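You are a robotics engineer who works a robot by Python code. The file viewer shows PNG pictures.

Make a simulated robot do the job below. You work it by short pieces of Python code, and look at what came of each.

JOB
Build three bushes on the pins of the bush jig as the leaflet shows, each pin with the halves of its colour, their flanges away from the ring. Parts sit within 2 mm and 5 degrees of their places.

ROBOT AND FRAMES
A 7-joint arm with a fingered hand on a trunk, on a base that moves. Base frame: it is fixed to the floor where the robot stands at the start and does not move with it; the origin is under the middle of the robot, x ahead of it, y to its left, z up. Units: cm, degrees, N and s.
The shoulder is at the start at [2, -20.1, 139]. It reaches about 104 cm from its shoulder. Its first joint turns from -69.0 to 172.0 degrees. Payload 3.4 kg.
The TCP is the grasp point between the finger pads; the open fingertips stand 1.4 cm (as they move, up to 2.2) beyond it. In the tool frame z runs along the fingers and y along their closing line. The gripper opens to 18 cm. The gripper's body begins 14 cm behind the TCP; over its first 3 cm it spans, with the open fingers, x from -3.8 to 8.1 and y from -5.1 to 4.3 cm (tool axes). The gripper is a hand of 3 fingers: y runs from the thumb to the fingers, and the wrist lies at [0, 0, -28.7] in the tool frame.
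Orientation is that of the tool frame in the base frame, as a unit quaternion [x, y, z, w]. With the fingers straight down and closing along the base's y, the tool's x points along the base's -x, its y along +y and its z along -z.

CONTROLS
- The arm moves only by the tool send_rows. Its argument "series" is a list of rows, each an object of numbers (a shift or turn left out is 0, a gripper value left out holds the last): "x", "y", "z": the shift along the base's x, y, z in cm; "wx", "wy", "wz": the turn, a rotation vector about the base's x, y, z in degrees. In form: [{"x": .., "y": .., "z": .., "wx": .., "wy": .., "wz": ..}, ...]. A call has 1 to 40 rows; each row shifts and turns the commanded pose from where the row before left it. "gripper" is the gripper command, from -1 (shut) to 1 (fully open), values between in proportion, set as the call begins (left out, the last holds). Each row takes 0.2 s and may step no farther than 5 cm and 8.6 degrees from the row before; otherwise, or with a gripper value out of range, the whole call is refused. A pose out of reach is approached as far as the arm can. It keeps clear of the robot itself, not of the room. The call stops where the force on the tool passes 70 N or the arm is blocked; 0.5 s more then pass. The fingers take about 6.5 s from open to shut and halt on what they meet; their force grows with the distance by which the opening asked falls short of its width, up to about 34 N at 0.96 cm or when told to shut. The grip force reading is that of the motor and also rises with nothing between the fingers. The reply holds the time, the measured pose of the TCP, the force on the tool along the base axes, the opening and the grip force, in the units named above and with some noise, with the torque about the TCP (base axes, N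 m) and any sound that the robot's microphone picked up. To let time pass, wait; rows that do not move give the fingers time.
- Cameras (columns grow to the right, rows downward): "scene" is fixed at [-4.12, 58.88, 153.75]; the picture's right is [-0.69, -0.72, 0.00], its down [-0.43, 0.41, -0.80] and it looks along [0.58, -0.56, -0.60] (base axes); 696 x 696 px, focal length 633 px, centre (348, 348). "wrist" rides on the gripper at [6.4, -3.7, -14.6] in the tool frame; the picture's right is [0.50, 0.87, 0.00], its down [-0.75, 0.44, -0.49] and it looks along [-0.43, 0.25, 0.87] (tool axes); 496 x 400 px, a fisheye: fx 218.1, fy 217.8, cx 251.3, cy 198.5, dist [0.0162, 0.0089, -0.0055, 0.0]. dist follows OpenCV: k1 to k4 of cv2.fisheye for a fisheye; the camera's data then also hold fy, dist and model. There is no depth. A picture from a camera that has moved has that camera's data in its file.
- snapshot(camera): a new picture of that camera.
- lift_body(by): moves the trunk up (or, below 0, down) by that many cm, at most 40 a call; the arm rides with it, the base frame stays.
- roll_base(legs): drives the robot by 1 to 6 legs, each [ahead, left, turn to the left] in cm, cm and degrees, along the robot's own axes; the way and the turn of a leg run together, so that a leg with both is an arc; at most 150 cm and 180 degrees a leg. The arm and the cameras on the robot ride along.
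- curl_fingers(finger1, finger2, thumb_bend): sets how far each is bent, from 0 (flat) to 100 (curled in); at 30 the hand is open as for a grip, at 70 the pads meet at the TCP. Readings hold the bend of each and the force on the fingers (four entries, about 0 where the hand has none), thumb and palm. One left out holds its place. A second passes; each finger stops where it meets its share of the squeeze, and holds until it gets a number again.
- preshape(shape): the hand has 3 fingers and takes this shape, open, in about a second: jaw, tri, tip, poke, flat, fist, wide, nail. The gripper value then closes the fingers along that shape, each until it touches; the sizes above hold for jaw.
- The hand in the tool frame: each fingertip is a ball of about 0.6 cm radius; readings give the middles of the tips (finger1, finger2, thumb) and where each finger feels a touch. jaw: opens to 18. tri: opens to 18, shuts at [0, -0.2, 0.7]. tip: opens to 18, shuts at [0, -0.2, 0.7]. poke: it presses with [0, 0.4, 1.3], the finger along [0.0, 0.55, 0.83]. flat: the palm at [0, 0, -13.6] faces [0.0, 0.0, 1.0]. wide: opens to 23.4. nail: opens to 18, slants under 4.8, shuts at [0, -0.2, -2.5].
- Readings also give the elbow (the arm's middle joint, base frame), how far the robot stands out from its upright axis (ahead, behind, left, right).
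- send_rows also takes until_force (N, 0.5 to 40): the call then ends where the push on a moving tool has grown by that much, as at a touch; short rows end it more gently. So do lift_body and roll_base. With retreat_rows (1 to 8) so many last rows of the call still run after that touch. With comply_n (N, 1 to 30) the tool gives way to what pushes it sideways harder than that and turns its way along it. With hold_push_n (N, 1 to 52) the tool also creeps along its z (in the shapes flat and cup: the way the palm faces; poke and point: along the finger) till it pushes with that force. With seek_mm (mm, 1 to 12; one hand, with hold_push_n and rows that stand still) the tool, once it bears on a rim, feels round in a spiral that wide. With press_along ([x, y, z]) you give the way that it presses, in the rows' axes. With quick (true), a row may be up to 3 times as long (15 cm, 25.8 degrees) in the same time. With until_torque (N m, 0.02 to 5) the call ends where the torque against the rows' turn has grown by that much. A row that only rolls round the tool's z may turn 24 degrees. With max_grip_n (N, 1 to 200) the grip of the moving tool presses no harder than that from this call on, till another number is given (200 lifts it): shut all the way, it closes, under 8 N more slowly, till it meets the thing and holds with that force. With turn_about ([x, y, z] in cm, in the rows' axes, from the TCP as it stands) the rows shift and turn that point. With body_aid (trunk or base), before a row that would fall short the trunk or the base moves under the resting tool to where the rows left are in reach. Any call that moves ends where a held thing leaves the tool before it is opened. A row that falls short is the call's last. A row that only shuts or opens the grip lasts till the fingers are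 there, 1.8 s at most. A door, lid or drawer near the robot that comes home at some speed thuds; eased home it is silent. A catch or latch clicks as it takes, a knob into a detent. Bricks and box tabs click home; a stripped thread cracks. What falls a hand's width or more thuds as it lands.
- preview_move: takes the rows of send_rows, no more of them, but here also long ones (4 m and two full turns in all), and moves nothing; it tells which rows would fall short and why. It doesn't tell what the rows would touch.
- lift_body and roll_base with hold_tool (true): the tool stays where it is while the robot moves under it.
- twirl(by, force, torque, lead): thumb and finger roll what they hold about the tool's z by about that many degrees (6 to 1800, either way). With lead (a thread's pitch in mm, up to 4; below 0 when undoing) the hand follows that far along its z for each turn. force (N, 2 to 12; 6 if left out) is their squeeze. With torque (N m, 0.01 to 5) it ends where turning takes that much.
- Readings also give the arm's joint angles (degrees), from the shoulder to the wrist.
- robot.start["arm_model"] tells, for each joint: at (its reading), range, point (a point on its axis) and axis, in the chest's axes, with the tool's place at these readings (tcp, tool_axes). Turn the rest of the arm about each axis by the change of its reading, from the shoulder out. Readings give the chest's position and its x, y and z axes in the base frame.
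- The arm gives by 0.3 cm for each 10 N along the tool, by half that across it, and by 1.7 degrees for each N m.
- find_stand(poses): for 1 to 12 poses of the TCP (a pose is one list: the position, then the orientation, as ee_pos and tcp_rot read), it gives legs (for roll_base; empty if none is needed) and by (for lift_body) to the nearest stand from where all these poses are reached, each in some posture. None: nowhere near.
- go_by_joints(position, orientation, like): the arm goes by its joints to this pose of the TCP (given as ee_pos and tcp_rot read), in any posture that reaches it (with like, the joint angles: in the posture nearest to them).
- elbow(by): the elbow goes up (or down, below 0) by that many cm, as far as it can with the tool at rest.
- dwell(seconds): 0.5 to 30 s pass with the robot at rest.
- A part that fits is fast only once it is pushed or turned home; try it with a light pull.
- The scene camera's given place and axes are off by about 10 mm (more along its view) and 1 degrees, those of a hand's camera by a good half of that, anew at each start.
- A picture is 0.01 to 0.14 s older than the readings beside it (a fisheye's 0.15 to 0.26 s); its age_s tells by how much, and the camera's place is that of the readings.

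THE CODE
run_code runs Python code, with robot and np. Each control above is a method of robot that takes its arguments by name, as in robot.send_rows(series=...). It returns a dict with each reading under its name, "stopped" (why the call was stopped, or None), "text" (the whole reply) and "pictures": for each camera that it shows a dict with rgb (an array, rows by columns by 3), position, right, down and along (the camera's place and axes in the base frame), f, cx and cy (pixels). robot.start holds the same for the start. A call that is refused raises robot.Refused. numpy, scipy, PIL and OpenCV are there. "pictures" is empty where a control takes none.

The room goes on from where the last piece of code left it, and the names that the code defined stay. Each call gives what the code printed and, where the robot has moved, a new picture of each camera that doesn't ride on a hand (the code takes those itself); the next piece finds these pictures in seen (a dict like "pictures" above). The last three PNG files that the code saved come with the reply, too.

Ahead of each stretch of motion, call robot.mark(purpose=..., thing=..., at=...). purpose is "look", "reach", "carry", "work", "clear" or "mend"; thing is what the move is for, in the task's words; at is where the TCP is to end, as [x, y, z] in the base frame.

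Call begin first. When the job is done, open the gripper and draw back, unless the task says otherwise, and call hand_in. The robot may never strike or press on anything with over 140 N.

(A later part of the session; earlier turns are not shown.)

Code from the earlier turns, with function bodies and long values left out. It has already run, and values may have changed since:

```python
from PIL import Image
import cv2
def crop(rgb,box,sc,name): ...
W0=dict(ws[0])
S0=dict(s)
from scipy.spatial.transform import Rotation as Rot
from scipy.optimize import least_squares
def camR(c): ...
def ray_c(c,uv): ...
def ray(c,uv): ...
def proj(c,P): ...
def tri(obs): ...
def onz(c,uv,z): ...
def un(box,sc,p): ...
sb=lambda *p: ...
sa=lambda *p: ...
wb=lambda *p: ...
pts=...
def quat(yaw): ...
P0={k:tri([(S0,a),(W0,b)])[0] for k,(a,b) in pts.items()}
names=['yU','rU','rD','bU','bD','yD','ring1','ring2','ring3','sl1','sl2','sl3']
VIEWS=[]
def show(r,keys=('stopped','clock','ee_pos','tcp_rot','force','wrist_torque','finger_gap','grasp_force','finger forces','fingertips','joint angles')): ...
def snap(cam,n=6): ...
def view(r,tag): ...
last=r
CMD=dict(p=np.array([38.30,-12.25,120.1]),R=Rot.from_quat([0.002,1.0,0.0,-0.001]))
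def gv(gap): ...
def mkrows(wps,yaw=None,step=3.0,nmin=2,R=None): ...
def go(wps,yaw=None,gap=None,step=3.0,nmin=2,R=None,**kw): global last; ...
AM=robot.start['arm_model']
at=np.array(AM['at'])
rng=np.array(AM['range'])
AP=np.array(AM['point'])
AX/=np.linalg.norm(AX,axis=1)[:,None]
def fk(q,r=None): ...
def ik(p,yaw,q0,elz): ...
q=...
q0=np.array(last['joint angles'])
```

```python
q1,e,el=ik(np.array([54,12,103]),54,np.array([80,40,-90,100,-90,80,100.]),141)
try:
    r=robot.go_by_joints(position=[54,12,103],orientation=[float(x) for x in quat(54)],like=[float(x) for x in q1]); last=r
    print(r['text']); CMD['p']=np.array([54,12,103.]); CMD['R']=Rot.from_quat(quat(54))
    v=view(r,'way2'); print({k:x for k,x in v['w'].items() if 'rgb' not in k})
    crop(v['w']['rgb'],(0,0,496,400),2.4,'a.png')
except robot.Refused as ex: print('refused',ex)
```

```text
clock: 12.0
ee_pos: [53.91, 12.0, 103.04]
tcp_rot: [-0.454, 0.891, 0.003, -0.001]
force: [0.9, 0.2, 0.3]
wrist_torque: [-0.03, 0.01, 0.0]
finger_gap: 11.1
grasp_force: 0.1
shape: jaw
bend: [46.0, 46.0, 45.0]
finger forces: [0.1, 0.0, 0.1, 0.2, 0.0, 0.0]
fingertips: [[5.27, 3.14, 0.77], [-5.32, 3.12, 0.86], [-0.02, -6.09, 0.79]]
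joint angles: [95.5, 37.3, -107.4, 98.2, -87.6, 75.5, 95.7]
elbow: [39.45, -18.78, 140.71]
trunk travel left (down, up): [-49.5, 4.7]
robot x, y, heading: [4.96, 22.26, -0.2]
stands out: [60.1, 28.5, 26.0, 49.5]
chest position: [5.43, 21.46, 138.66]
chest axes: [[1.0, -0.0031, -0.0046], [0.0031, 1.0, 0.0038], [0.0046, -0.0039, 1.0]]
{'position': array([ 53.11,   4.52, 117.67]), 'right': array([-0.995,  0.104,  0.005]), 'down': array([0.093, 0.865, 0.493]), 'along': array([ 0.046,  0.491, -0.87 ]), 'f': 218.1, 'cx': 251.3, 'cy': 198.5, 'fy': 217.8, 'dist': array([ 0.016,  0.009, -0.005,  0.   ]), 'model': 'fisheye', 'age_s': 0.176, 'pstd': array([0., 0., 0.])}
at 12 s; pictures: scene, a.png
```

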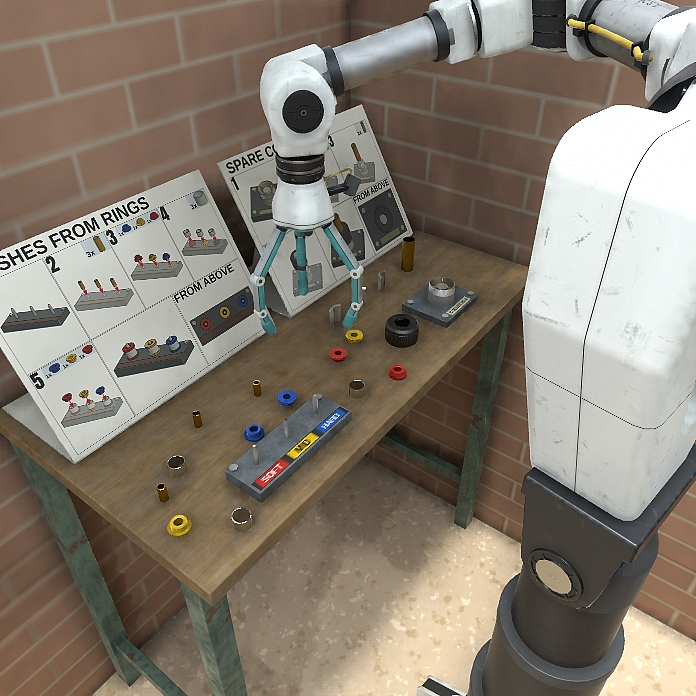

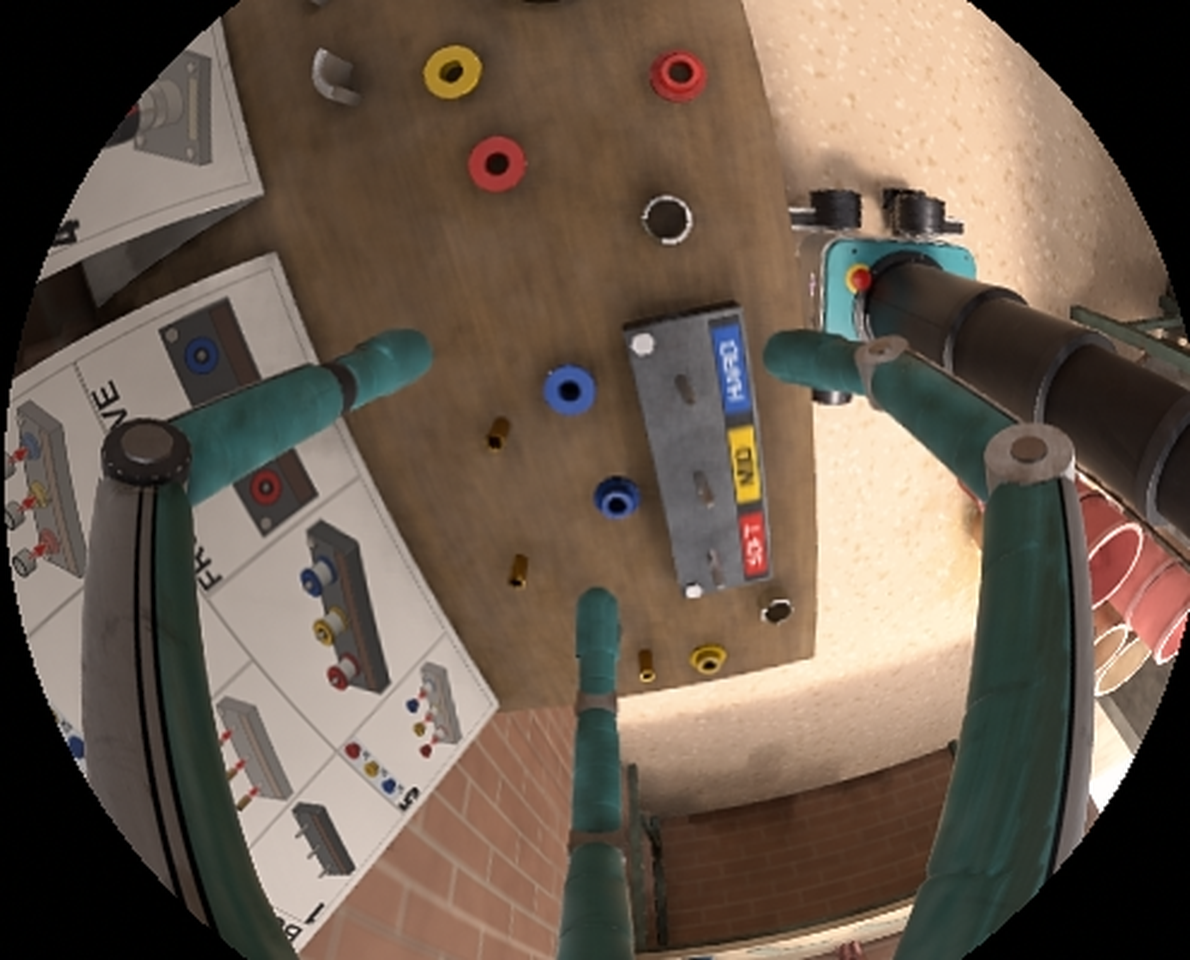

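```python
r=go([[60.6,16.5,94.5]],gap=3.2,step=1.3); show(r)
v=view(r,'hover_sl3'); print({k:x for k,x in v['w'].items() if 'rgb' not in k})
crop(v['w']['rgb'],(0,0,496,400),2.4,'a.png')
for v in VIEWS:
    w=v['w']; r=v['r']; Rt=Rot.from_quat(r['tcp_rot']).as_matrix()
    print(v['tag'],Rt.T@(w['position']-np.array(r['ee_pos'])),np.degrees(Rot.from_matrix(Rt.T@camR(w)).as_rotvec()))
```

```text
stopped=None; clock=15.2; ee_pos=[60.61, 16.52, 94.6]; tcp_rot=[-0.454, 0.891, 0.003, -0.002]; force=[-0.2, -0.2, -0.8]; wrist_torque=[0.04, 0.0, -0.02]; finger_gap=3.03; grasp_force=0.0; finger forces=[0.0, 0.0, 0.1, 0.0, 0.1, 0.0]; fingertips=[[1.92, 1.11, 0.76], [-1.83, 1.02, 0.62], [0.0, -2.21, 0.72]]; joint angles=[86.4, 25.5, -107.6, 78.1, -89.2, 70.6, 88.7]
{'position': array([ 59.99,   8.96, 109.08]), 'right': array([-0.995,  0.103,  0.008]), 'down': array([0.093, 0.864, 0.495]), 'along': array([ 0.044,  0.493, -0.869]), 'f': 218.1, 'cx': 251.3, 'cy': 198.5, 'fy': 217.8, 'dist': array([ 0.016,  0.009, -0.005,  0.   ]), 'model': 'fisheye', 'age_s': 0.177, 'pstd': array([0., 0., 0.])}
start [  6.452  -3.674 -14.454] [-26.722 -15.447  58.468]
rolled [  6.524  -3.786 -14.567] [-26.694 -15.327  58.611]
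way1 [  6.48   -3.589 -14.59 ] [-26.712 -15.424  58.629]
way2 [  6.508  -3.658 -14.659] [-26.579 -15.294  58.609]
hover_sl3 [  6.493  -3.838 -14.502] [-26.768 -15.354  58.54 ]
at 15 s; pictures: scene, a.png
```

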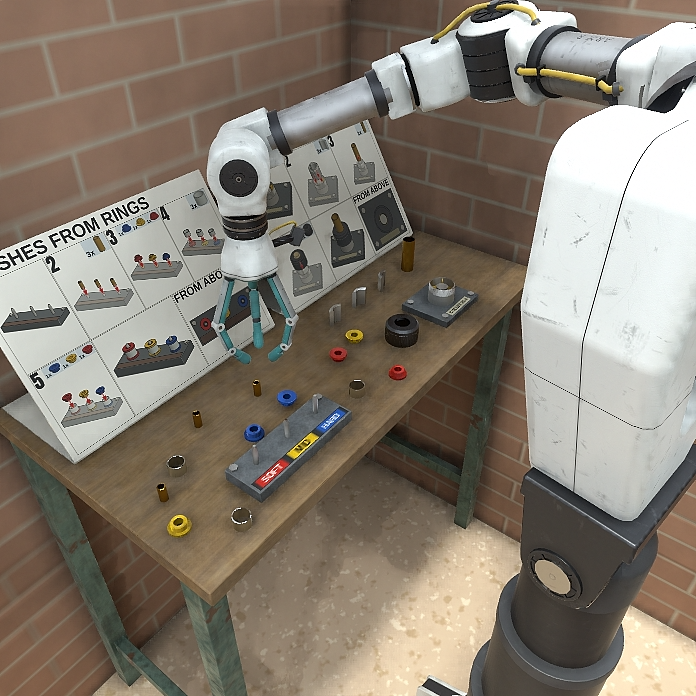

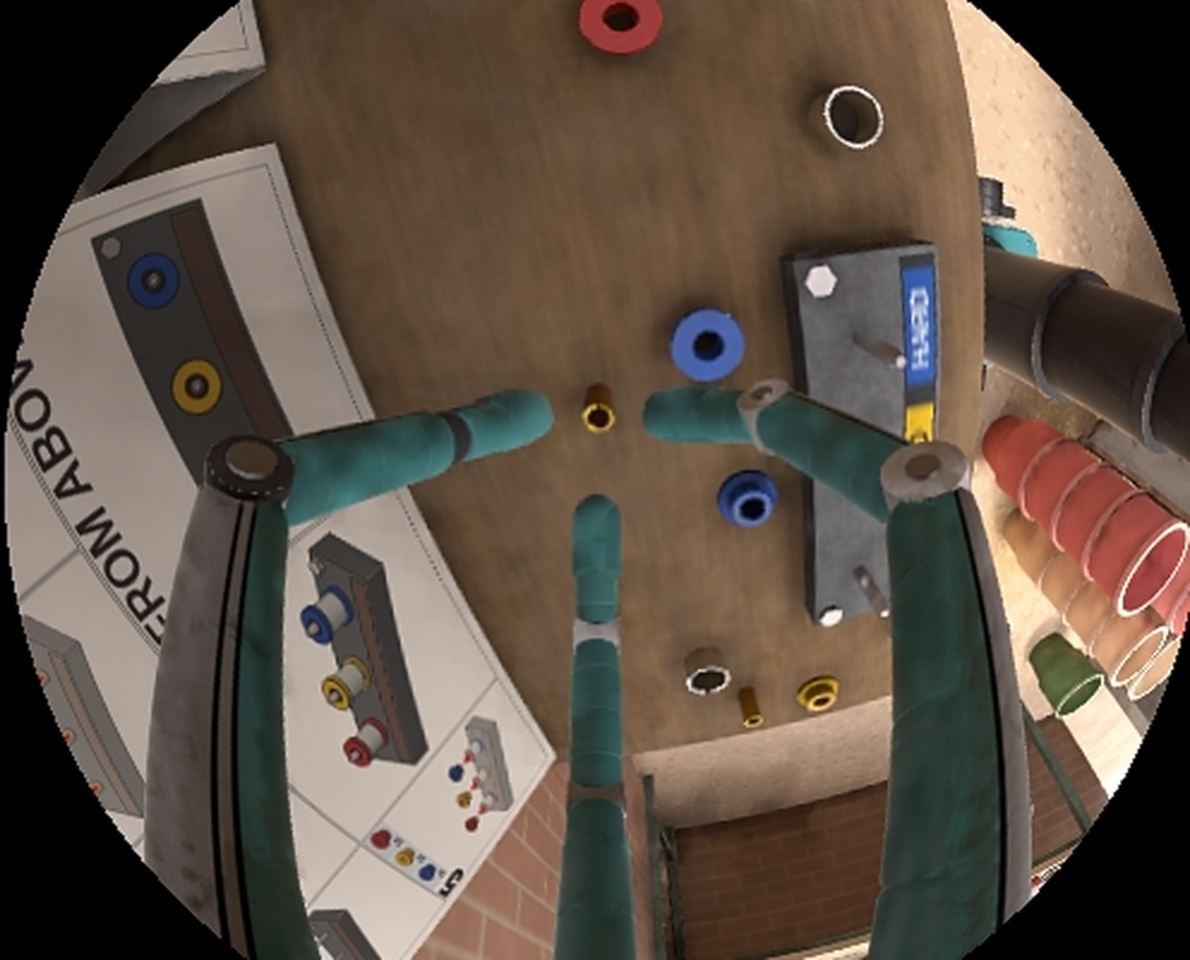

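```python
from scipy.ndimage import map_coordinates, gaussian_filter
from PIL import ImageDraw
def samp(img,uv,order=1):
    return np.stack([map_coordinates(img[...,k],[uv[...,1],uv[...,0]],order=order,mode='nearest') for k in range(3)],-1)
for c in (W0,S0): c['rgbf']=c['rgb'].astype(np.float32)
def circ(C,r,n=48,ax=None):
    a=np.linspace(0,2*np.pi,n,endpoint=False); D=np.c_[np.cos(a),np.sin(a),0*a]
    if ax is not None:
        ax=np.array(ax)/np.linalg.norm(ax); D=Rot.from_rotvec(np.cross([0,0,1],ax)).apply(D)
    return np.array(C)+r*D
def ball(c,C,r,n=40):
    d=np.array(C)-c['position']; d/=np.linalg.norm(d); e1=np.cross(d,[0.3,0.2,1]); e1/=np.linalg.norm(e1); e2=np.cross(d,e1)
    a=np.linspace(0,2*np.pi,n,endpoint=False); return np.array(C)+r*(np.outer(np.cos(a),e1)+np.outer(np.sin(a),e2))
def zoom(c,ctr,half,sc,curves=(),gain=1.0):
    ctr=np.array(ctr,float)
    if len(ctr)==3: ctr=proj(c,ctr)
    x0,y0=int(round(ctr[0]))-half,int(round(ctr[1]))-half
    im=Image.fromarray(np.clip(c['rgbf']*gain,0,255).astype(np.uint8)).crop((x0,y0,x0+2*half,y0+2*half)).resize((2*half*sc,2*half*sc),Image.BICUBIC)
    d=ImageDraw.Draw(im); cols=[(0,255,0),(255,0,255),(0,255,255),(255,255,255)]
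    for i,cv in enumerate(curves):
        cv=np.atleast_2d(cv); uv=proj(c,cv) if cv.shape[1]==3 else cv
        for u,v_ in uv:
            x,y=(u-x0+0.5)*sc,(v_-y0+0.5)*sc; d.ellipse((x-1.2,y-1.2,x+0.8,y+0.8),fill=cols[i%4])
    return im
def tile(ims,name,nc=None):
    nc=nc or len(ims); w=max(i.width for i in ims); h=max(i.height for i in ims)
    T=Image.new('RGB',(w*nc,h*((len(ims)+nc-1)//nc)))
    for i,im in enumerate(ims): T.paste(im,((i%nc)*w,(i//nc)*h))
    T.save(name)
def tipsW(r): return Rot.from_quat(r['tcp_rot']).apply(r['fingertips'])+np.array(r['ee_pos'])
ims=[]
for v in (VIEWS[1],VIEWS[3],VIEWS[4]):
    for T in tipsW(v['r']): ims.append(zoom(v['w'],T,20,9,[ball(v['w'],T,0.6)],1.3))
tile(ims,'a.png',3)
ims=[]
for v in (VIEWS[0],VIEWS[2],VIEWS[4]):
    for T in tipsW(v['r']): ims.append(zoom(v['s'],T,20,9,[ball(v['s'],T,0.6)],1.3))
tile(ims,'b.png',3)
```

```text
at 15 s; pictures: a.png, b.png
```

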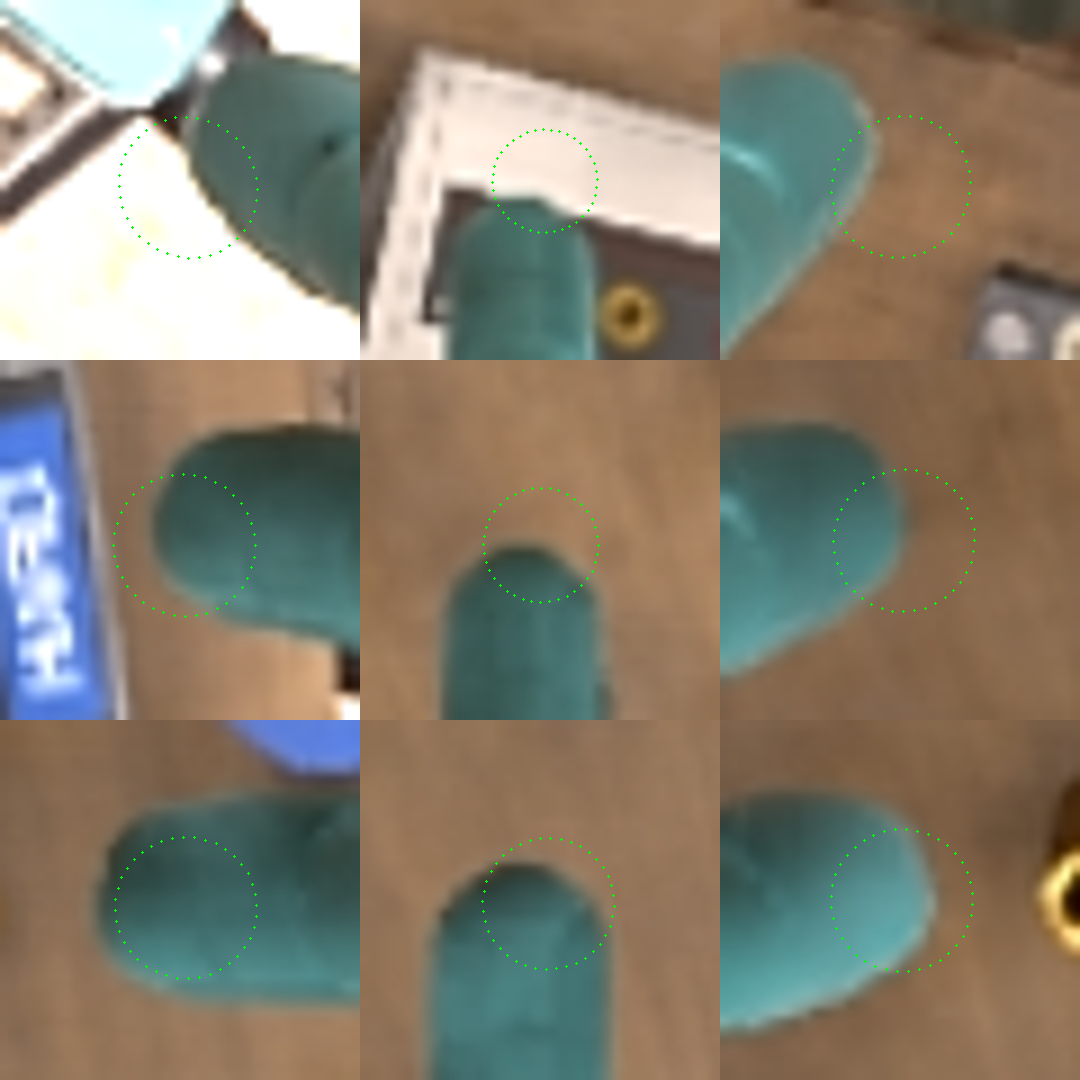

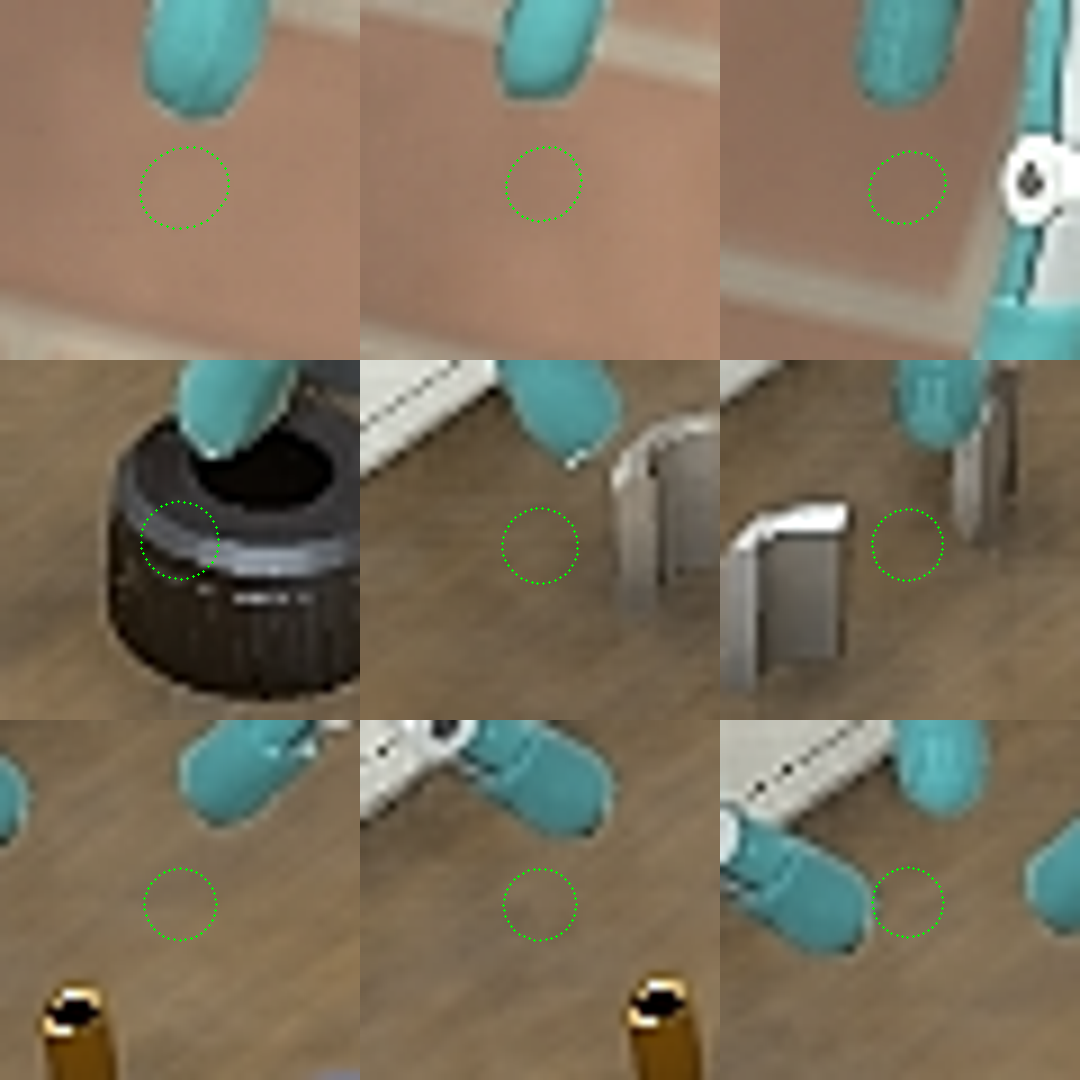

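```python
OBS=[] # (view index, cam, name, uv, sigma)
def add(vi,sc,d,sig=0.7):
    for k,p in d.items(): OBS.append((vi,'w',k,np.array(un((0,0),sc,p)),sig))
add(1,2,dict(yU=(472,429),rU=(518,437),rD=(533,359),bU=(611,465),bD=(662,473),yD=(760,482),ring3=(582,402),sl3=(604,498),sl2=(655,526),scrB=(618,438),nut=(443,380)))
add(2,2.4,dict(yU=(391,310),rU=(465,371),rD=(573,223),bU=(608,516),bD=(684,579),yD=(819,666),ring3=(623,358),ring2=(719,680),ring1=(860,611),sl3=(566,575),sl2=(628,664),sl1=(767,694),scrB=(648,465),nut=(387,166)))
add(3,2.4,dict(yU=(452,71),rU=(497,164),rD=(680,72),bU=(569,390),bD=(617,502),yD=(709,664),ring3=(667,220),ring1=(777,612),sl3=(495,441),sl2=(517,580),sl1=(647,676),scrB=(642,344),scrR=(693,591)))
add(4,2.4,dict(rU=(621,17),bU=(708,345),bD=(751,508),yD=(820,699),ring3=(854,117),ring2=(709,680),sl3=(598,416),sl1=(753,720),scrB=(820,280),scrR=(830,615)))
for k,(a,b) in pts.items():
    if k.startswith('pin') or k=='cornerB': continue
    OBS.append((0,'w',k,np.array(b),0.7)); OBS.append((0,'s',k,np.array(a),0.5))
OBS.append((0,'s','scrR',np.array(sb(467,585)),0.5))
TIPOBS=[]
def addtips(cam,vis,rows):
    for j,(vi,row) in enumerate(zip(vis,rows)):
        v=VIEWS[vi]
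        for i,(T,p) in enumerate(zip(tipsW(v['r']),row)):
            c=np.round(proj(v[cam],T))-20
            TIPOBS.append((vi,cam,i,c+(np.array(p)-[360*i,360*j])/9-0.5))
addtips('w',(1,3,4),[[(262,135),(523,255),(803,135)],[(228,515),(521,605),(830,513)],[(172,900),(518,932),(860,895)]])
addtips('s',(0,2,4),[[(196,75),(540,62),(898,68)],[(220,415),(575,422),(938,410)],[(220,785),(572,797),(943,778)]])
def nominal_mount():
    ps=[];Rs=[]
    for v in VIEWS:
        w=v['w']; r=v['r']; Rt=Rot.from_quat(r['tcp_rot']).as_matrix()
        ps.append(Rt.T@(w['position']-np.array(r['ee_pos']))); Rs.append(Rt.T@camR(w))
    return np.mean(ps,axis=0),Rot.from_matrix(Rs).mean().as_matrix()
MP,MR=nominal_mount(); print(MP); MP=np.array([6.43,-3.71,-14.58])
def toolpose(w):
    Rt=camR(w)@MR.T; return w['position']-Rt@MP,Rt
def setcam(c,p,R):
    d=dict(c); d['position']=p; d['right'],d['down'],d['along']=R.T; return d
def rv(x): return Rot.from_rotvec(np.radians(x)).as_matrix()
def wcam(w,cw,dv=np.zeros(6)):
    p,Rt=toolpose(w); p=p+dv[:3]; Rt=rv(dv[3:])@Rt
    d=setcam(w,p+Rt@(MP+cw[:3]),Rt@MR@rv(cw[3:6])); d['tp']=p; d['tR']=Rt; return d
def scam(s,cs): return setcam(s,S0['position']+cs[:3],camR(S0)@rv(cs[3:6]))
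def BA(OBS,TIPOBS,sp=0.03,sr=0.05,tipsig=0.8,verbose=True):
    ks=sorted({o[2] for o in OBS}); ks=[k for k in ks if sum(o[2]==k for o in OBS)>1]; O=[o for o in OBS if o[2] in ks]; ki={k:i for i,k in enumerate(ks)}
    nv=len(VIEWS)
    X0=np.array([tri([(VIEWS[o[0]][o[1]],o[3]) for o in O if o[2]==k])[0] for k in ks])
    G={}
    for o in O: G.setdefault((o[0],o[1]),[]).append(o)
    G={g:(np.array([ki[o[2]] for o in l]),np.array([o[3] for o in l]),np.array([o[4] for o in l])[:,None]) for g,l in G.items()}
    def f(x,det=False):
        cw,cs=x[:6],x[6:12]; dv=x[12:12+6*nv].reshape(-1,6); X=x[12+6*nv:].reshape(-1,3)
        Wc=[wcam(VIEWS[i]['w'],cw,dv[i]) for i in range(nv)]; Sc=scam(S0,cs); res=[];D={}
        for (vi,cam),(ii,uv,sg) in G.items():
            e=proj(Wc[vi] if cam=='w' else Sc,X[ii])-uv; res.append((e/sg).ravel()); D[(vi,cam)]=(ii,e)
        te=[]
        for vi,cam,i,uv in TIPOBS:
            T=Wc[vi]['tp']+Wc[vi]['tR']@np.array(VIEWS[vi]['r']['fingertips'][i]); e=proj(Wc[vi] if cam=='w' else Sc,T)-uv; res.append(e/tipsig); te.append(e)
        if det: return D,np.array(te)
        res+=[cw[:3]/0.8,cw[3:]/0.8,cs[:3]/1.5,cs[3:]/1.2,(dv[:,:3]/sp).ravel(),(dv[:,3:]/sr).ravel()]
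        return np.concatenate(res)
    s=least_squares(f,np.r_[np.zeros(12+6*nv),X0.ravel()],loss='soft_l1',f_scale=1.5,x_scale='jac')
    x=s.x; D,te=f(x,True); cov=np.linalg.inv(s.jac.T@s.jac); sd=np.sqrt(np.diag(cov))
    if verbose:
        print('cw',x[:6],sd[:6]);print('cs',x[6:12],sd[6:12]); print(x[12:12+6*nv].reshape(-1,6))
        for g,(ii,e) in D.items(): print(g,len(ii),np.sqrt((e**2).mean()).round(2),np.median(np.abs(e)).round(2))
        print('tips',te.round(1).tolist())
    return x[:6],x[6:12],x[12:12+6*nv].reshape(-1,6),dict(zip(ks,x[12+6*nv:].reshape(-1,3))),dict(zip(ks,sd[12+6*nv:].reshape(-1,3)))
CW,CS,DV,PX,PS=BA(OBS,TIPOBS)
for k in PX: print(k,PX[k],PS[k])
```

```text
[  6.491  -3.709 -14.555]
cw [-0.483  0.398  1.283  0.434  0.285 -0.254] [0.055 0.038 0.058 0.129 0.114 0.154]
cs [ 0.485  1.524  0.514 -1.289  0.582  0.249] [0.391 0.298 0.417 0.253 0.239 0.087]
[[-0.008  0.01  -0.007  0.001  0.017  0.025]
 [ 0.009  0.011  0.011  0.037 -0.023 -0.005]
 [ 0.007 -0.145 -0.    -0.034 -0.007 -0.013]
 [ 0.036  0.031 -0.003  0.018 -0.026 -0.   ]
 [-0.06  -0.003 -0.    -0.008  0.017  0.004]]
(1, 'w') 11 0.41 0.13
(2, 'w') 14 0.39 0.36
(3, 'w') 13 0.33 0.24
(4, 'w') 10 0.3 0.2
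(0, 'w') 14 0.4 0.22
(0, 's') 15 0.16 0.13
tips [[-1.0, 1.8], [-0.2, -2.0], [-0.5, 0.6], [0.8, 1.6], [0.7, -0.9], [0.4, 0.5], [0.6, -0.1], [0.1, -0.9], [-0.9, -0.6], [-1.3, -0.6], [1.1, 0.3], [0.4, -0.2], [-0.6, -0.3], [0.4, -0.3], [-0.2, 1.0], [-0.1, -0.8], [1.1, -2.0], [0.2, -0.0]]
bD [53.897 23.428 87.117] [0.072 0.081 0.121]
bU [55.965 15.35  87.148] [0.069 0.064 0.121]
nut [ 54.671 -10.3    89.431] [0.109 0.098 0.16 ]
rD [48.208 -2.195 87.185] [0.082 0.078 0.135]
rU [58.311  1.926 87.136] [0.078 0.071 0.134]
ring1 [42.108 34.49  87.711] [0.095 0.091 0.134]
ring2 [55.79  35.488 87.716] [0.095 0.102 0.126]
ring3 [49.689  5.986 87.665] [0.072 0.06  0.114]
scrB [51.566 12.614 88.314] [0.068 0.059 0.111]
scrR [49.017 30.599 88.269] [0.085 0.088 0.117]
sl1 [52.748 39.568 88.496] [0.092 0.102 0.123]
sl2 [61.382 28.349 88.458] [0.101 0.096 0.136]
sl3 [60.688 17.56  88.441] [0.075 0.069 0.125]
yD [47.388 40.566 87.044] [0.094 0.101 0.13 ]
yU [60.075 -3.79  87.178] [0.107 0.09  0.169]
at 15 s; pictures: none, as the robot has not moved
```

```python
def WC(i): return wcam(VIEWS[i]['w'],CW,DV[i] if 0<=i<len(DV) else np.zeros(6))
def SC(i): return scam(VIEWS[i]['s'],CS)
u24=lambda *p: un((0,0),2.4,p); u2=lambda *p: un((0,0),2,p)
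L1=[tri([(SC(0),(76,462)),(WC(3),u24(498,706))]),tri([(SC(0),(274,325)),(WC(3),u24(276,253))]),tri([(SC(0),(198,170)),(WC(1),u2(433,717))])]
L2=[tri([(SC(0),(413,234)),(WC(1),u2(191,408))]),tri([(SC(0),(290,316)),(WC(1),u2(453,497))]),tri([(SC(0),(218,162)),(WC(1),u2(405,708))])]
print(L1,L2)
def plane(a,b,c):
    e1=a-b; w=np.linalg.norm(e1); e1/=w; e2=c-b; e2-=e1*(e1@e2); h=np.linalg.norm(e2); return b,e1,e2/h,w,h
PL={'l1':plane(*[l[0] for l in L1]),'l2':plane(*[l[0] for l in L2]),'tab':(np.array([35,-30,85.9]),np.array([0,1.,0]),np.array([1.,0,0]),78,42),'jig':(np.array([41,8,87.9]),np.array([0,1.,0]),np.array([1.,0,0]),26,14)}
def ortho(c,pl,res=0.1):
    o,e1,e2,w,h=pl; a,b=np.meshgrid(np.arange(0,w,res),np.arange(0,h,res)); uv=proj(c,o+a[...,None]*e1+b[...,None]*e2)
    im=samp(c['rgbf'],uv); H,Wd=c['rgbf'].shape[:2]; im[(uv[...,0]<0)|(uv[...,1]<0)|(uv[...,0]>Wd-1)|(uv[...,1]>H-1)]=0
    return im
toim=lambda a,g=1: Image.fromarray(np.clip(a*g,0,255).astype(np.uint8))
cams=[SC(0)]+[WC(i) for i in range(5)]
tile([toim(ortho(c,PL['l1'])) for c in cams],'a.png',3)
tile([toim(ortho(c,PL['tab'],0.11),1.4) for c in cams],'b.png',2)
tile([toim(ortho(c,PL['jig'],0.04),1.3) for c in cams],'c.png',2)
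```

```text
[(array([66.776, 45.216, 86.619]), [0.21, 0.21]), (array([73.287,  3.832, 86.193]), [0.05, 0.05]), (array([ 87.836,   6.205, 112.486]), [0.26, 0.26])] [(array([ 79.498, -42.068,  85.935]), [0.28, 0.28]), (array([73.166, -0.215, 85.965]), [0.31, 0.31]), (array([ 87.677,   2.131, 112.533]), [0.01, 0.01])]
at 15 s; pictures: a.png, b.png, c.png
```

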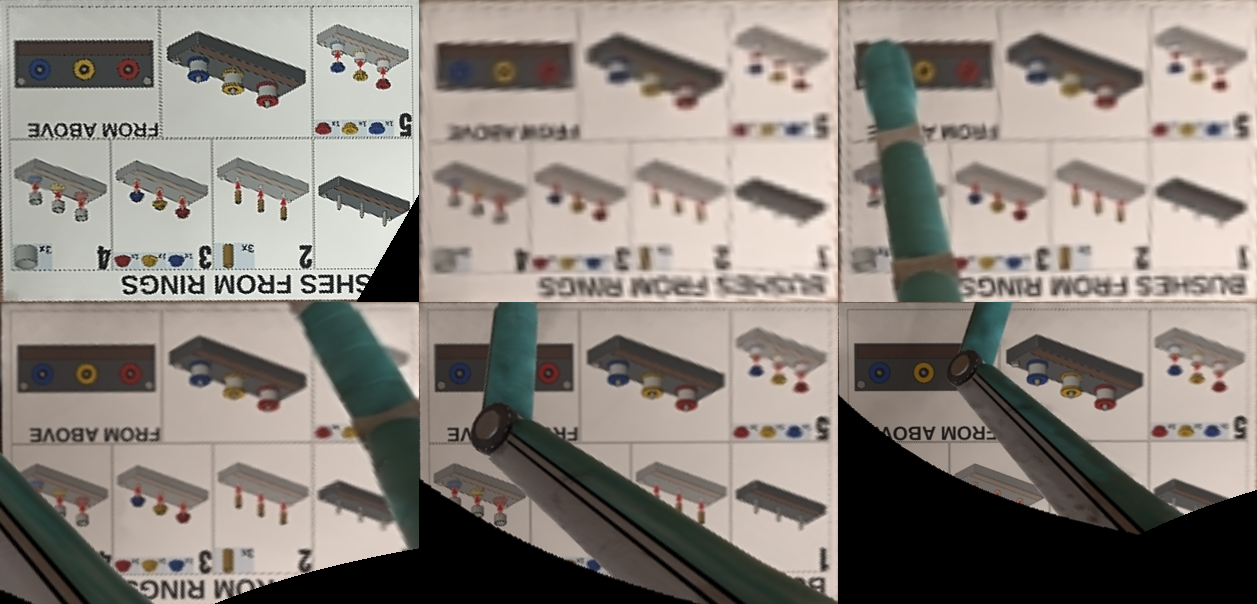

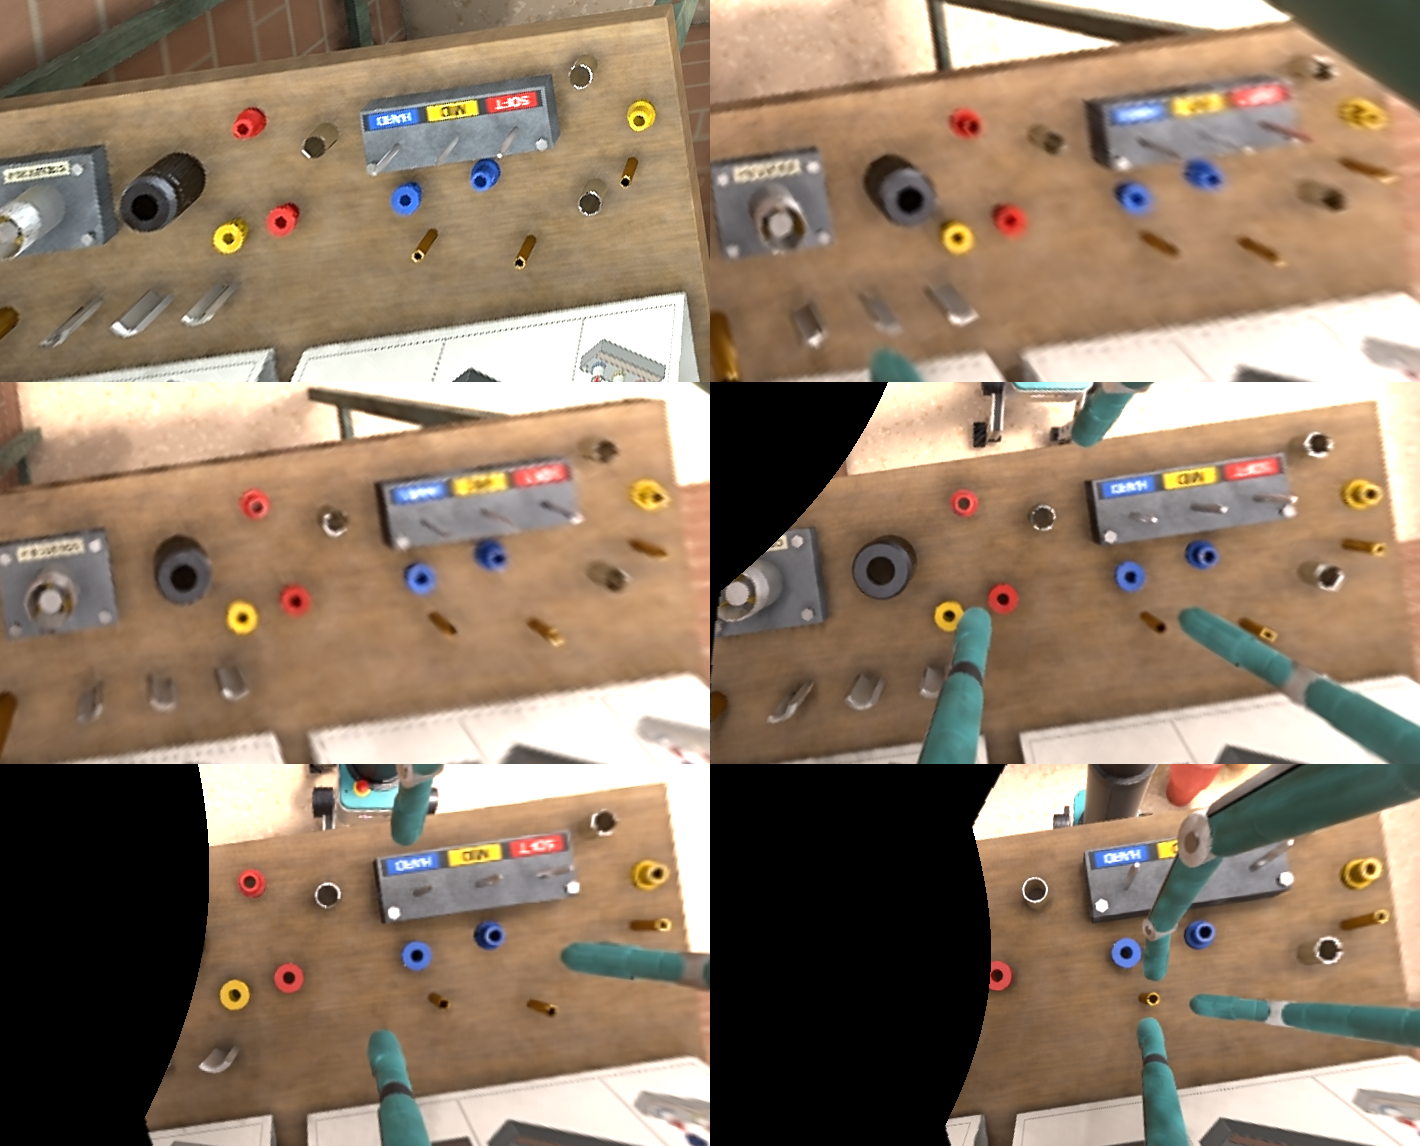

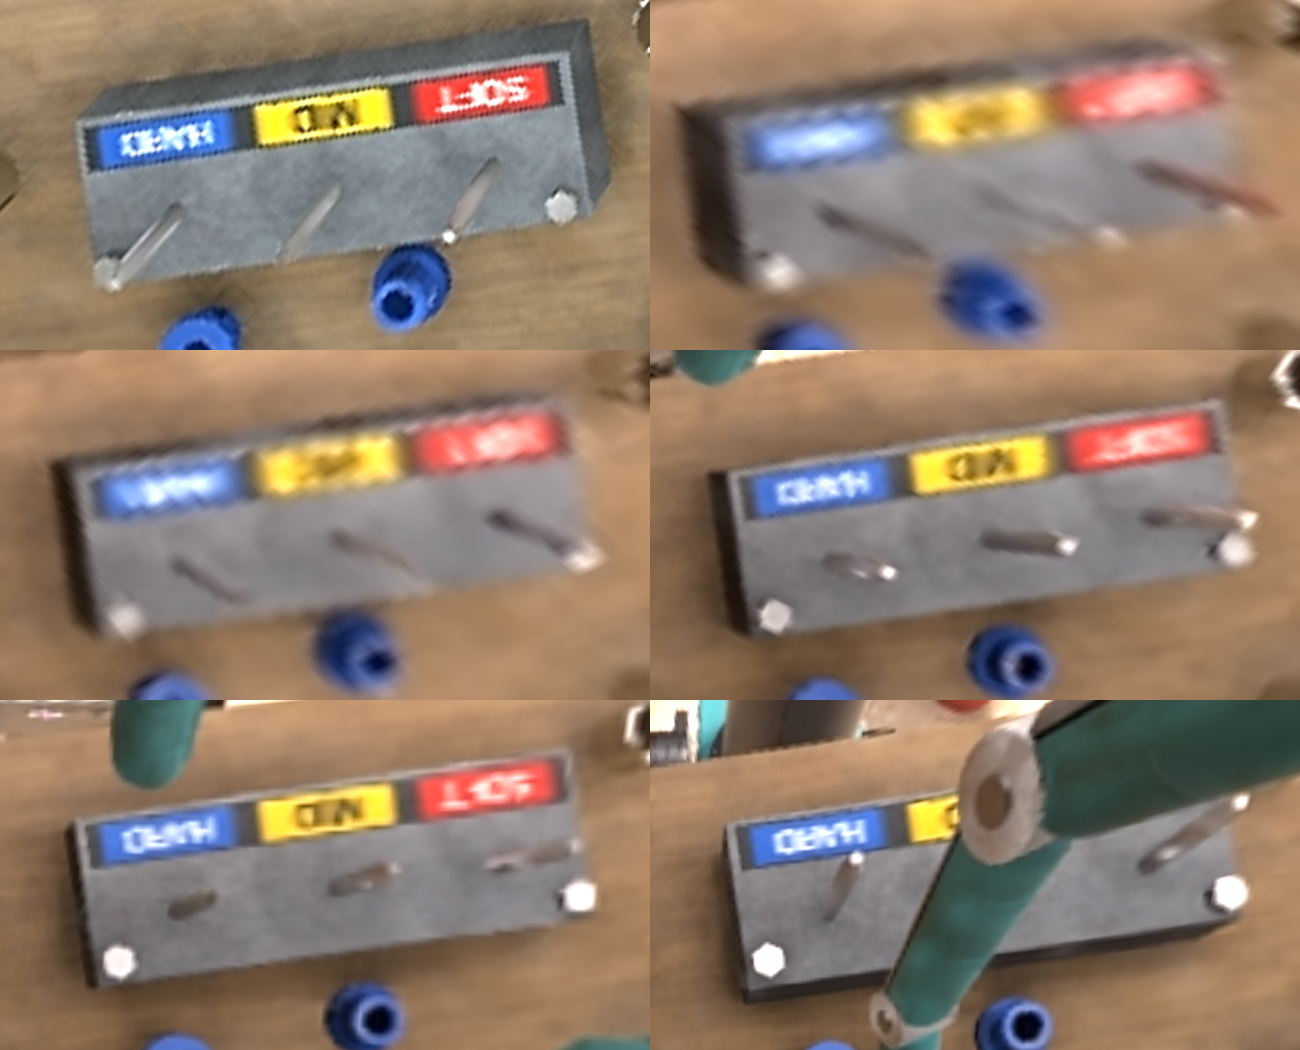

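```python
def patch(c,P,e1,e2,half,res):
    g=np.arange(-half,half+1e-6,res); a,b=np.meshgrid(g,g); uv=proj(c,P+a[...,None]*e1+b[...,None]*e2)
    H,Wd=c['rgbf'].shape[:2]
    if uv.min()<1 or uv[...,0].max()>Wd-2 or uv[...,1].max()>H-2: return None
    if c.get('model')=='fisheye' and np.hypot(uv[...,0]-c['cx'],uv[...,1]-c['cy']).max()>243: return None
    return samp(c['rgbf'],uv).astype(np.float32)
def pixsize(c,P,e1,e2):
    J=np.array([proj(c,P+0.1*e)-proj(c,P) for e in (e1,e2)]).T/0.1; return 1/np.linalg.svd(J)[1]
def match(cref,c,P,e1,e2,half=1.8,res=0.06,srch=0.6,thr=0.9):
    T=patch(cref,P,e1,e2,half+srch,res); I=patch(c,P,e1,e2,half+srch,res)
    if T is None or I is None: return None
    if ((I[...,1]-I[...,0]>15)&(I[...,2]-I[...,1]<10)).mean()>0.003: return None
    p1,p2=0.5*pixsize(cref,P,e1,e2).mean(),0.8*pixsize(c,P,e1,e2).mean(); st=max(p1,p2)*1.3
    T=gaussian_filter(T@np.float32([.3,.59,.11]),np.sqrt(st**2-p1**2)/res); I=gaussian_filter(I@np.float32([.3,.59,.11]),np.sqrt(st**2-p2**2)/res)
    m=int(round(srch/res)); M=cv2.matchTemplate(I,T[m:-m,m:-m],cv2.TM_CCOEFF_NORMED); j,i=np.unravel_index(M.argmax(),M.shape)
    if M.max()<thr or min(i,j)<1 or max(i,j)>2*m-1: return None
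    Z=M[j-1:j+2,i-1:i+2].astype(float); g=np.array([Z[1,2]-Z[1,0],Z[2,1]-Z[0,1]])/2; hxy=(Z[2,2]-Z[2,0]-Z[0,2]+Z[0,0])/4
    Hh=np.array([[Z[1,2]+Z[1,0]-2*Z[1,1],hxy],[hxy,Z[2,1]+Z[0,1]-2*Z[1,1]]]); ev=np.linalg.eigvalsh(-Hh)
    if ev[0]<0.12*ev[1]: return None
    d=(np.array([i,j])-m-np.linalg.solve(Hh,g))*res
    return proj(c,P+d[0]*e1+d[1]*e2),M.max()
FE={}; SREF=SC(0)
for k in ('l1','l2'):
    o,e1,e2,w,h=PL[k]
    for a in np.arange(3,w-2.5,3.6):
        for b in np.arange(3,h-2,3.5): FE[f'{k}_{a:.0f}_{b:.0f}']=(o+a*e1+b*e2,e1,e2,1.8)
ex,ey=np.array([1.,0,0]),np.array([0,1.,0])
for i,(px,py) in enumerate([(118,145),(170,138),(245,128),(325,116),(400,103),(485,92),(535,85)]): FE[f'jl{i}']=(np.array([41+py*.04,8+px*.04,87.9]),ex,ey,0.9)
FE['cl']=(np.array([35+170*.11,-30+40*.11,85.9]),ex,ey,1.5); o_,d_=ray(SREF,proj(SREF,FE['cl'][0])); FE['cl']=(o_+d_*(87.3-o_[2])/d_[2],ex,ey,1.5)
def featobs(vi):
    O=[];c=WC(vi)
    for k,(P,e1,e2,half) in FE.items():
        m=match(SREF,c,P,e1,e2,half)
        if m: O.append((vi,'w',k,m[0],0.2))
    return O
FOBS=[(0,'s',k,proj(SREF,FE[k][0]),0.2) for k in FE]
for vi in range(5): FOBS+=featobs(vi)
import time; t=time.time()
cnt={k:sum(o[2]==k for o in FOBS) for k in FE}
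CW,CS,DV,PX,PS=BA(OBS+[o for o in FOBS if cnt[o[2]]>=3],TIPOBS,sp=0.05,sr=0.08,tipsig=1.2); print(time.time()-t)
for k in names: print(k,PX[k],PS[k])
```

```text
cw [-0.532  0.372  1.31   0.498  0.419 -0.283] [0.042 0.041 0.062 0.075 0.085 0.117]
cs [-0.171  1.555  0.507 -1.117  0.323  0.252] [0.187 0.157 0.193 0.115 0.111 0.086]
[[-0.03   0.019  0.004 -0.013  0.021 -0.012]
 [ 0.021 -0.007 -0.004  0.023 -0.079 -0.016]
 [ 0.016 -0.207 -0.013 -0.066  0.062  0.001]
 [ 0.067  0.078 -0.044  0.075 -0.009  0.049]
 [-0.092  0.003  0.066 -0.023 -0.006  0.004]]
(1, 'w') 103 0.16 0.04
(2, 'w') 64 0.2 0.04
(3, 'w') 44 0.15 0.04
(4, 'w') 28 0.17 0.06
(0, 'w') 106 0.16 0.05
(0, 's') 117 0.09 0.02
tips [[-0.7, 1.9], [-0.2, -1.7], [-0.6, 0.3], [1.1, 1.6], [0.7, -0.7], [0.4, 0.3], [0.9, -0.1], [0.2, -0.8], [-0.8, -0.6], [-2.4, -0.4], [0.5, 0.8], [-0.1, 0.3], [-0.7, -0.7], [0.6, -0.3], [-0.1, 1.1], [0.4, -1.2], [1.6, -2.4], [0.7, -0.3]]
6.746418714523315
yU [60.086 -3.757 87.176] [0.1   0.084 0.147]
rU [58.309  1.945 87.143] [0.076 0.07  0.126]
rD [48.22  -2.197 87.146] [0.078 0.076 0.134]
bU [55.945 15.382 87.105] [0.076 0.073 0.115]
bD [53.86  23.484 87.062] [0.084 0.091 0.121]
yD [47.299 40.681 86.952] [0.104 0.102 0.122]
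ring1 [42.022 34.565 87.597] [0.101 0.097 0.127]
ring2 [55.744 35.603 87.64 ] [0.107 0.098 0.122]
ring3 [49.671  5.987 87.648] [0.07  0.066 0.112]
sl1 [52.686 39.693 88.413] [0.104 0.099 0.119]
sl2 [61.393 28.438 88.373] [0.111 0.098 0.13 ]
sl3 [60.679 17.607 88.394] [0.083 0.08  0.124]
at 15 s; pictures: none, as the robot has not moved
```

```python
MP=np.array([6.47,-3.71,-14.56])
def toolpose(w):
    Rt=camR(w)@MR.T; p=w['position']-Rt@MP
    if 'ee' in w:
        p=(p+w['ee'])/2; Rt=Rot.from_matrix([Rt,Rot.from_quat(w['q']).as_matrix()]).mean().as_matrix()
    return p,Rt
for v in VIEWS: v['w']['ee']=np.array(v['r']['ee_pos']); v['w']['q']=np.array(v['r']['tcp_rot'])
def view(r,tag):
    w=snap('wrist'); s=snap('scene'); w['ee']=np.array(r['ee_pos']); w['q']=np.array(r['tcp_rot'])
    VIEWS.append(dict(w=w,s=s,r={k:v for k,v in r.items() if k!='pictures'},tag=tag,cmd=CMD['p'].copy())); return VIEWS[-1]
FOBS=[o for o in FOBS if cnt[o[2]]>=3]
CW,CS,DV,PX,PS=BA(OBS+FOBS,TIPOBS,sp=0.05,sr=0.07,tipsig=1.2)
for k in names+['scrB','scrR']+[k for k in PX if k.startswith('jl')]: print(k,PX[k])
def oz(c,P,half=2.2,n=300,gain=1.5,rs=()):
    g=(np.arange(n)+0.5)/n*2*half-half; a,b=np.meshgrid(g,g)
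    uv=proj(c,np.array(P)+a[...,None]*ex-b[...,None]*ey)
    im=toim(samp(c['rgbf'],uv,3),gain); d=ImageDraw.Draw(im); k=n/2/half
    for r in rs:
        for t in np.linspace(0,2*np.pi,24,endpoint=False): x,y=n/2+r*k*np.cos(t),n/2+r*k*np.sin(t); d.ellipse((x-1.2,y-1.2,x+.8,y+.8),fill=(0,255,0))
    return im
ims=[oz(WC(4),PX['sl3'],rs=(0.6,0.38)),oz(WC(4),PX['bU'],rs=(1.6,0.65)),oz(WC(4),PX['ring3'],rs=(1.35,1.15)),oz(WC(4),PX['bD'],rs=(1.1,0.65)),
     oz(WC(3),PX['rD'],rs=(1.1,0.65)),oz(WC(2),PX['rD'],rs=(1.6,1.1,0.65)),oz(WC(3),PX['ring3'],rs=(1.35,1.15)),oz(WC(3),PX['rU'],rs=(1.6,0.65)),
     zoom(SC(0),PX['yD'],15,10,gain=1.3),zoom(SC(0),PX['bU'],15,10,gain=1.3),zoom(WC(4),PX['yD'],15,10,gain=1.5),zoom(WC(4),PX['bD'],15,10,gain=2)]
tile(ims,'a.png',4)
```

```text
cw [-0.566  0.36   1.275  0.503  0.447 -0.295] [0.041 0.04  0.062 0.066 0.078 0.108]
cs [-0.178  1.605  0.63  -1.156  0.306  0.22 ] [0.178 0.143 0.181 0.105 0.105 0.08 ]
[[-0.011  0.037 -0.011 -0.04   0.004  0.017]
 [-0.    -0.022  0.006  0.033 -0.048 -0.029]
 [ 0.006 -0.136 -0.004 -0.04   0.057 -0.02 ]
 [ 0.049  0.082 -0.017  0.035 -0.001  0.041]
 [-0.04  -0.003  0.026 -0.002 -0.006  0.011]]
(1, 'w') 103 0.16 0.04
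(2, 'w') 64 0.19 0.04
(3, 'w') 44 0.15 0.04
(4, 'w') 28 0.17 0.05
(0, 'w') 106 0.16 0.05
(0, 's') 117 0.09 0.02
tips [[-0.8, 2.0], [-0.2, -1.8], [-0.5, 0.4], [1.1, 1.7], [0.7, -0.7], [0.5, 0.4], [0.8, -0.0], [0.2, -0.8], [-0.7, -0.6], [-2.3, -0.5], [0.7, 0.8], [0.0, 0.2], [-0.8, -0.6], [0.6, -0.3], [-0.1, 1.1], [0.3, -1.1], [1.6, -2.3], [0.8, -0.3]]
yU [60.134 -3.714 87.171]
rU [58.349  1.991 87.145]
rD [48.258 -2.159 87.147]
bU [55.979 15.438 87.106]
bD [53.89  23.546 87.064]
yD [47.317 40.758 86.956]
ring1 [42.035 34.632 87.608]
ring2 [55.772 35.679 87.641]
ring3 [49.704  6.033 87.654]
sl1 [52.709 39.771 88.417]
sl2 [61.429 28.511 88.372]
sl3 [60.717 17.668 88.393]
scrB [51.573 12.682 88.283]
scrR [48.975 30.749 88.214]
jl0 [46.723 12.867 87.957]
jl1 [46.436 14.96  87.97 ]
jl2 [46.043 17.966 87.972]
jl3 [45.541 21.164 87.954]
jl4 [45.002 24.189 87.973]
jl5 [44.53  27.593 87.974]
jl6 [44.232 29.603 87.982]
at 15 s; pictures: a.png
```

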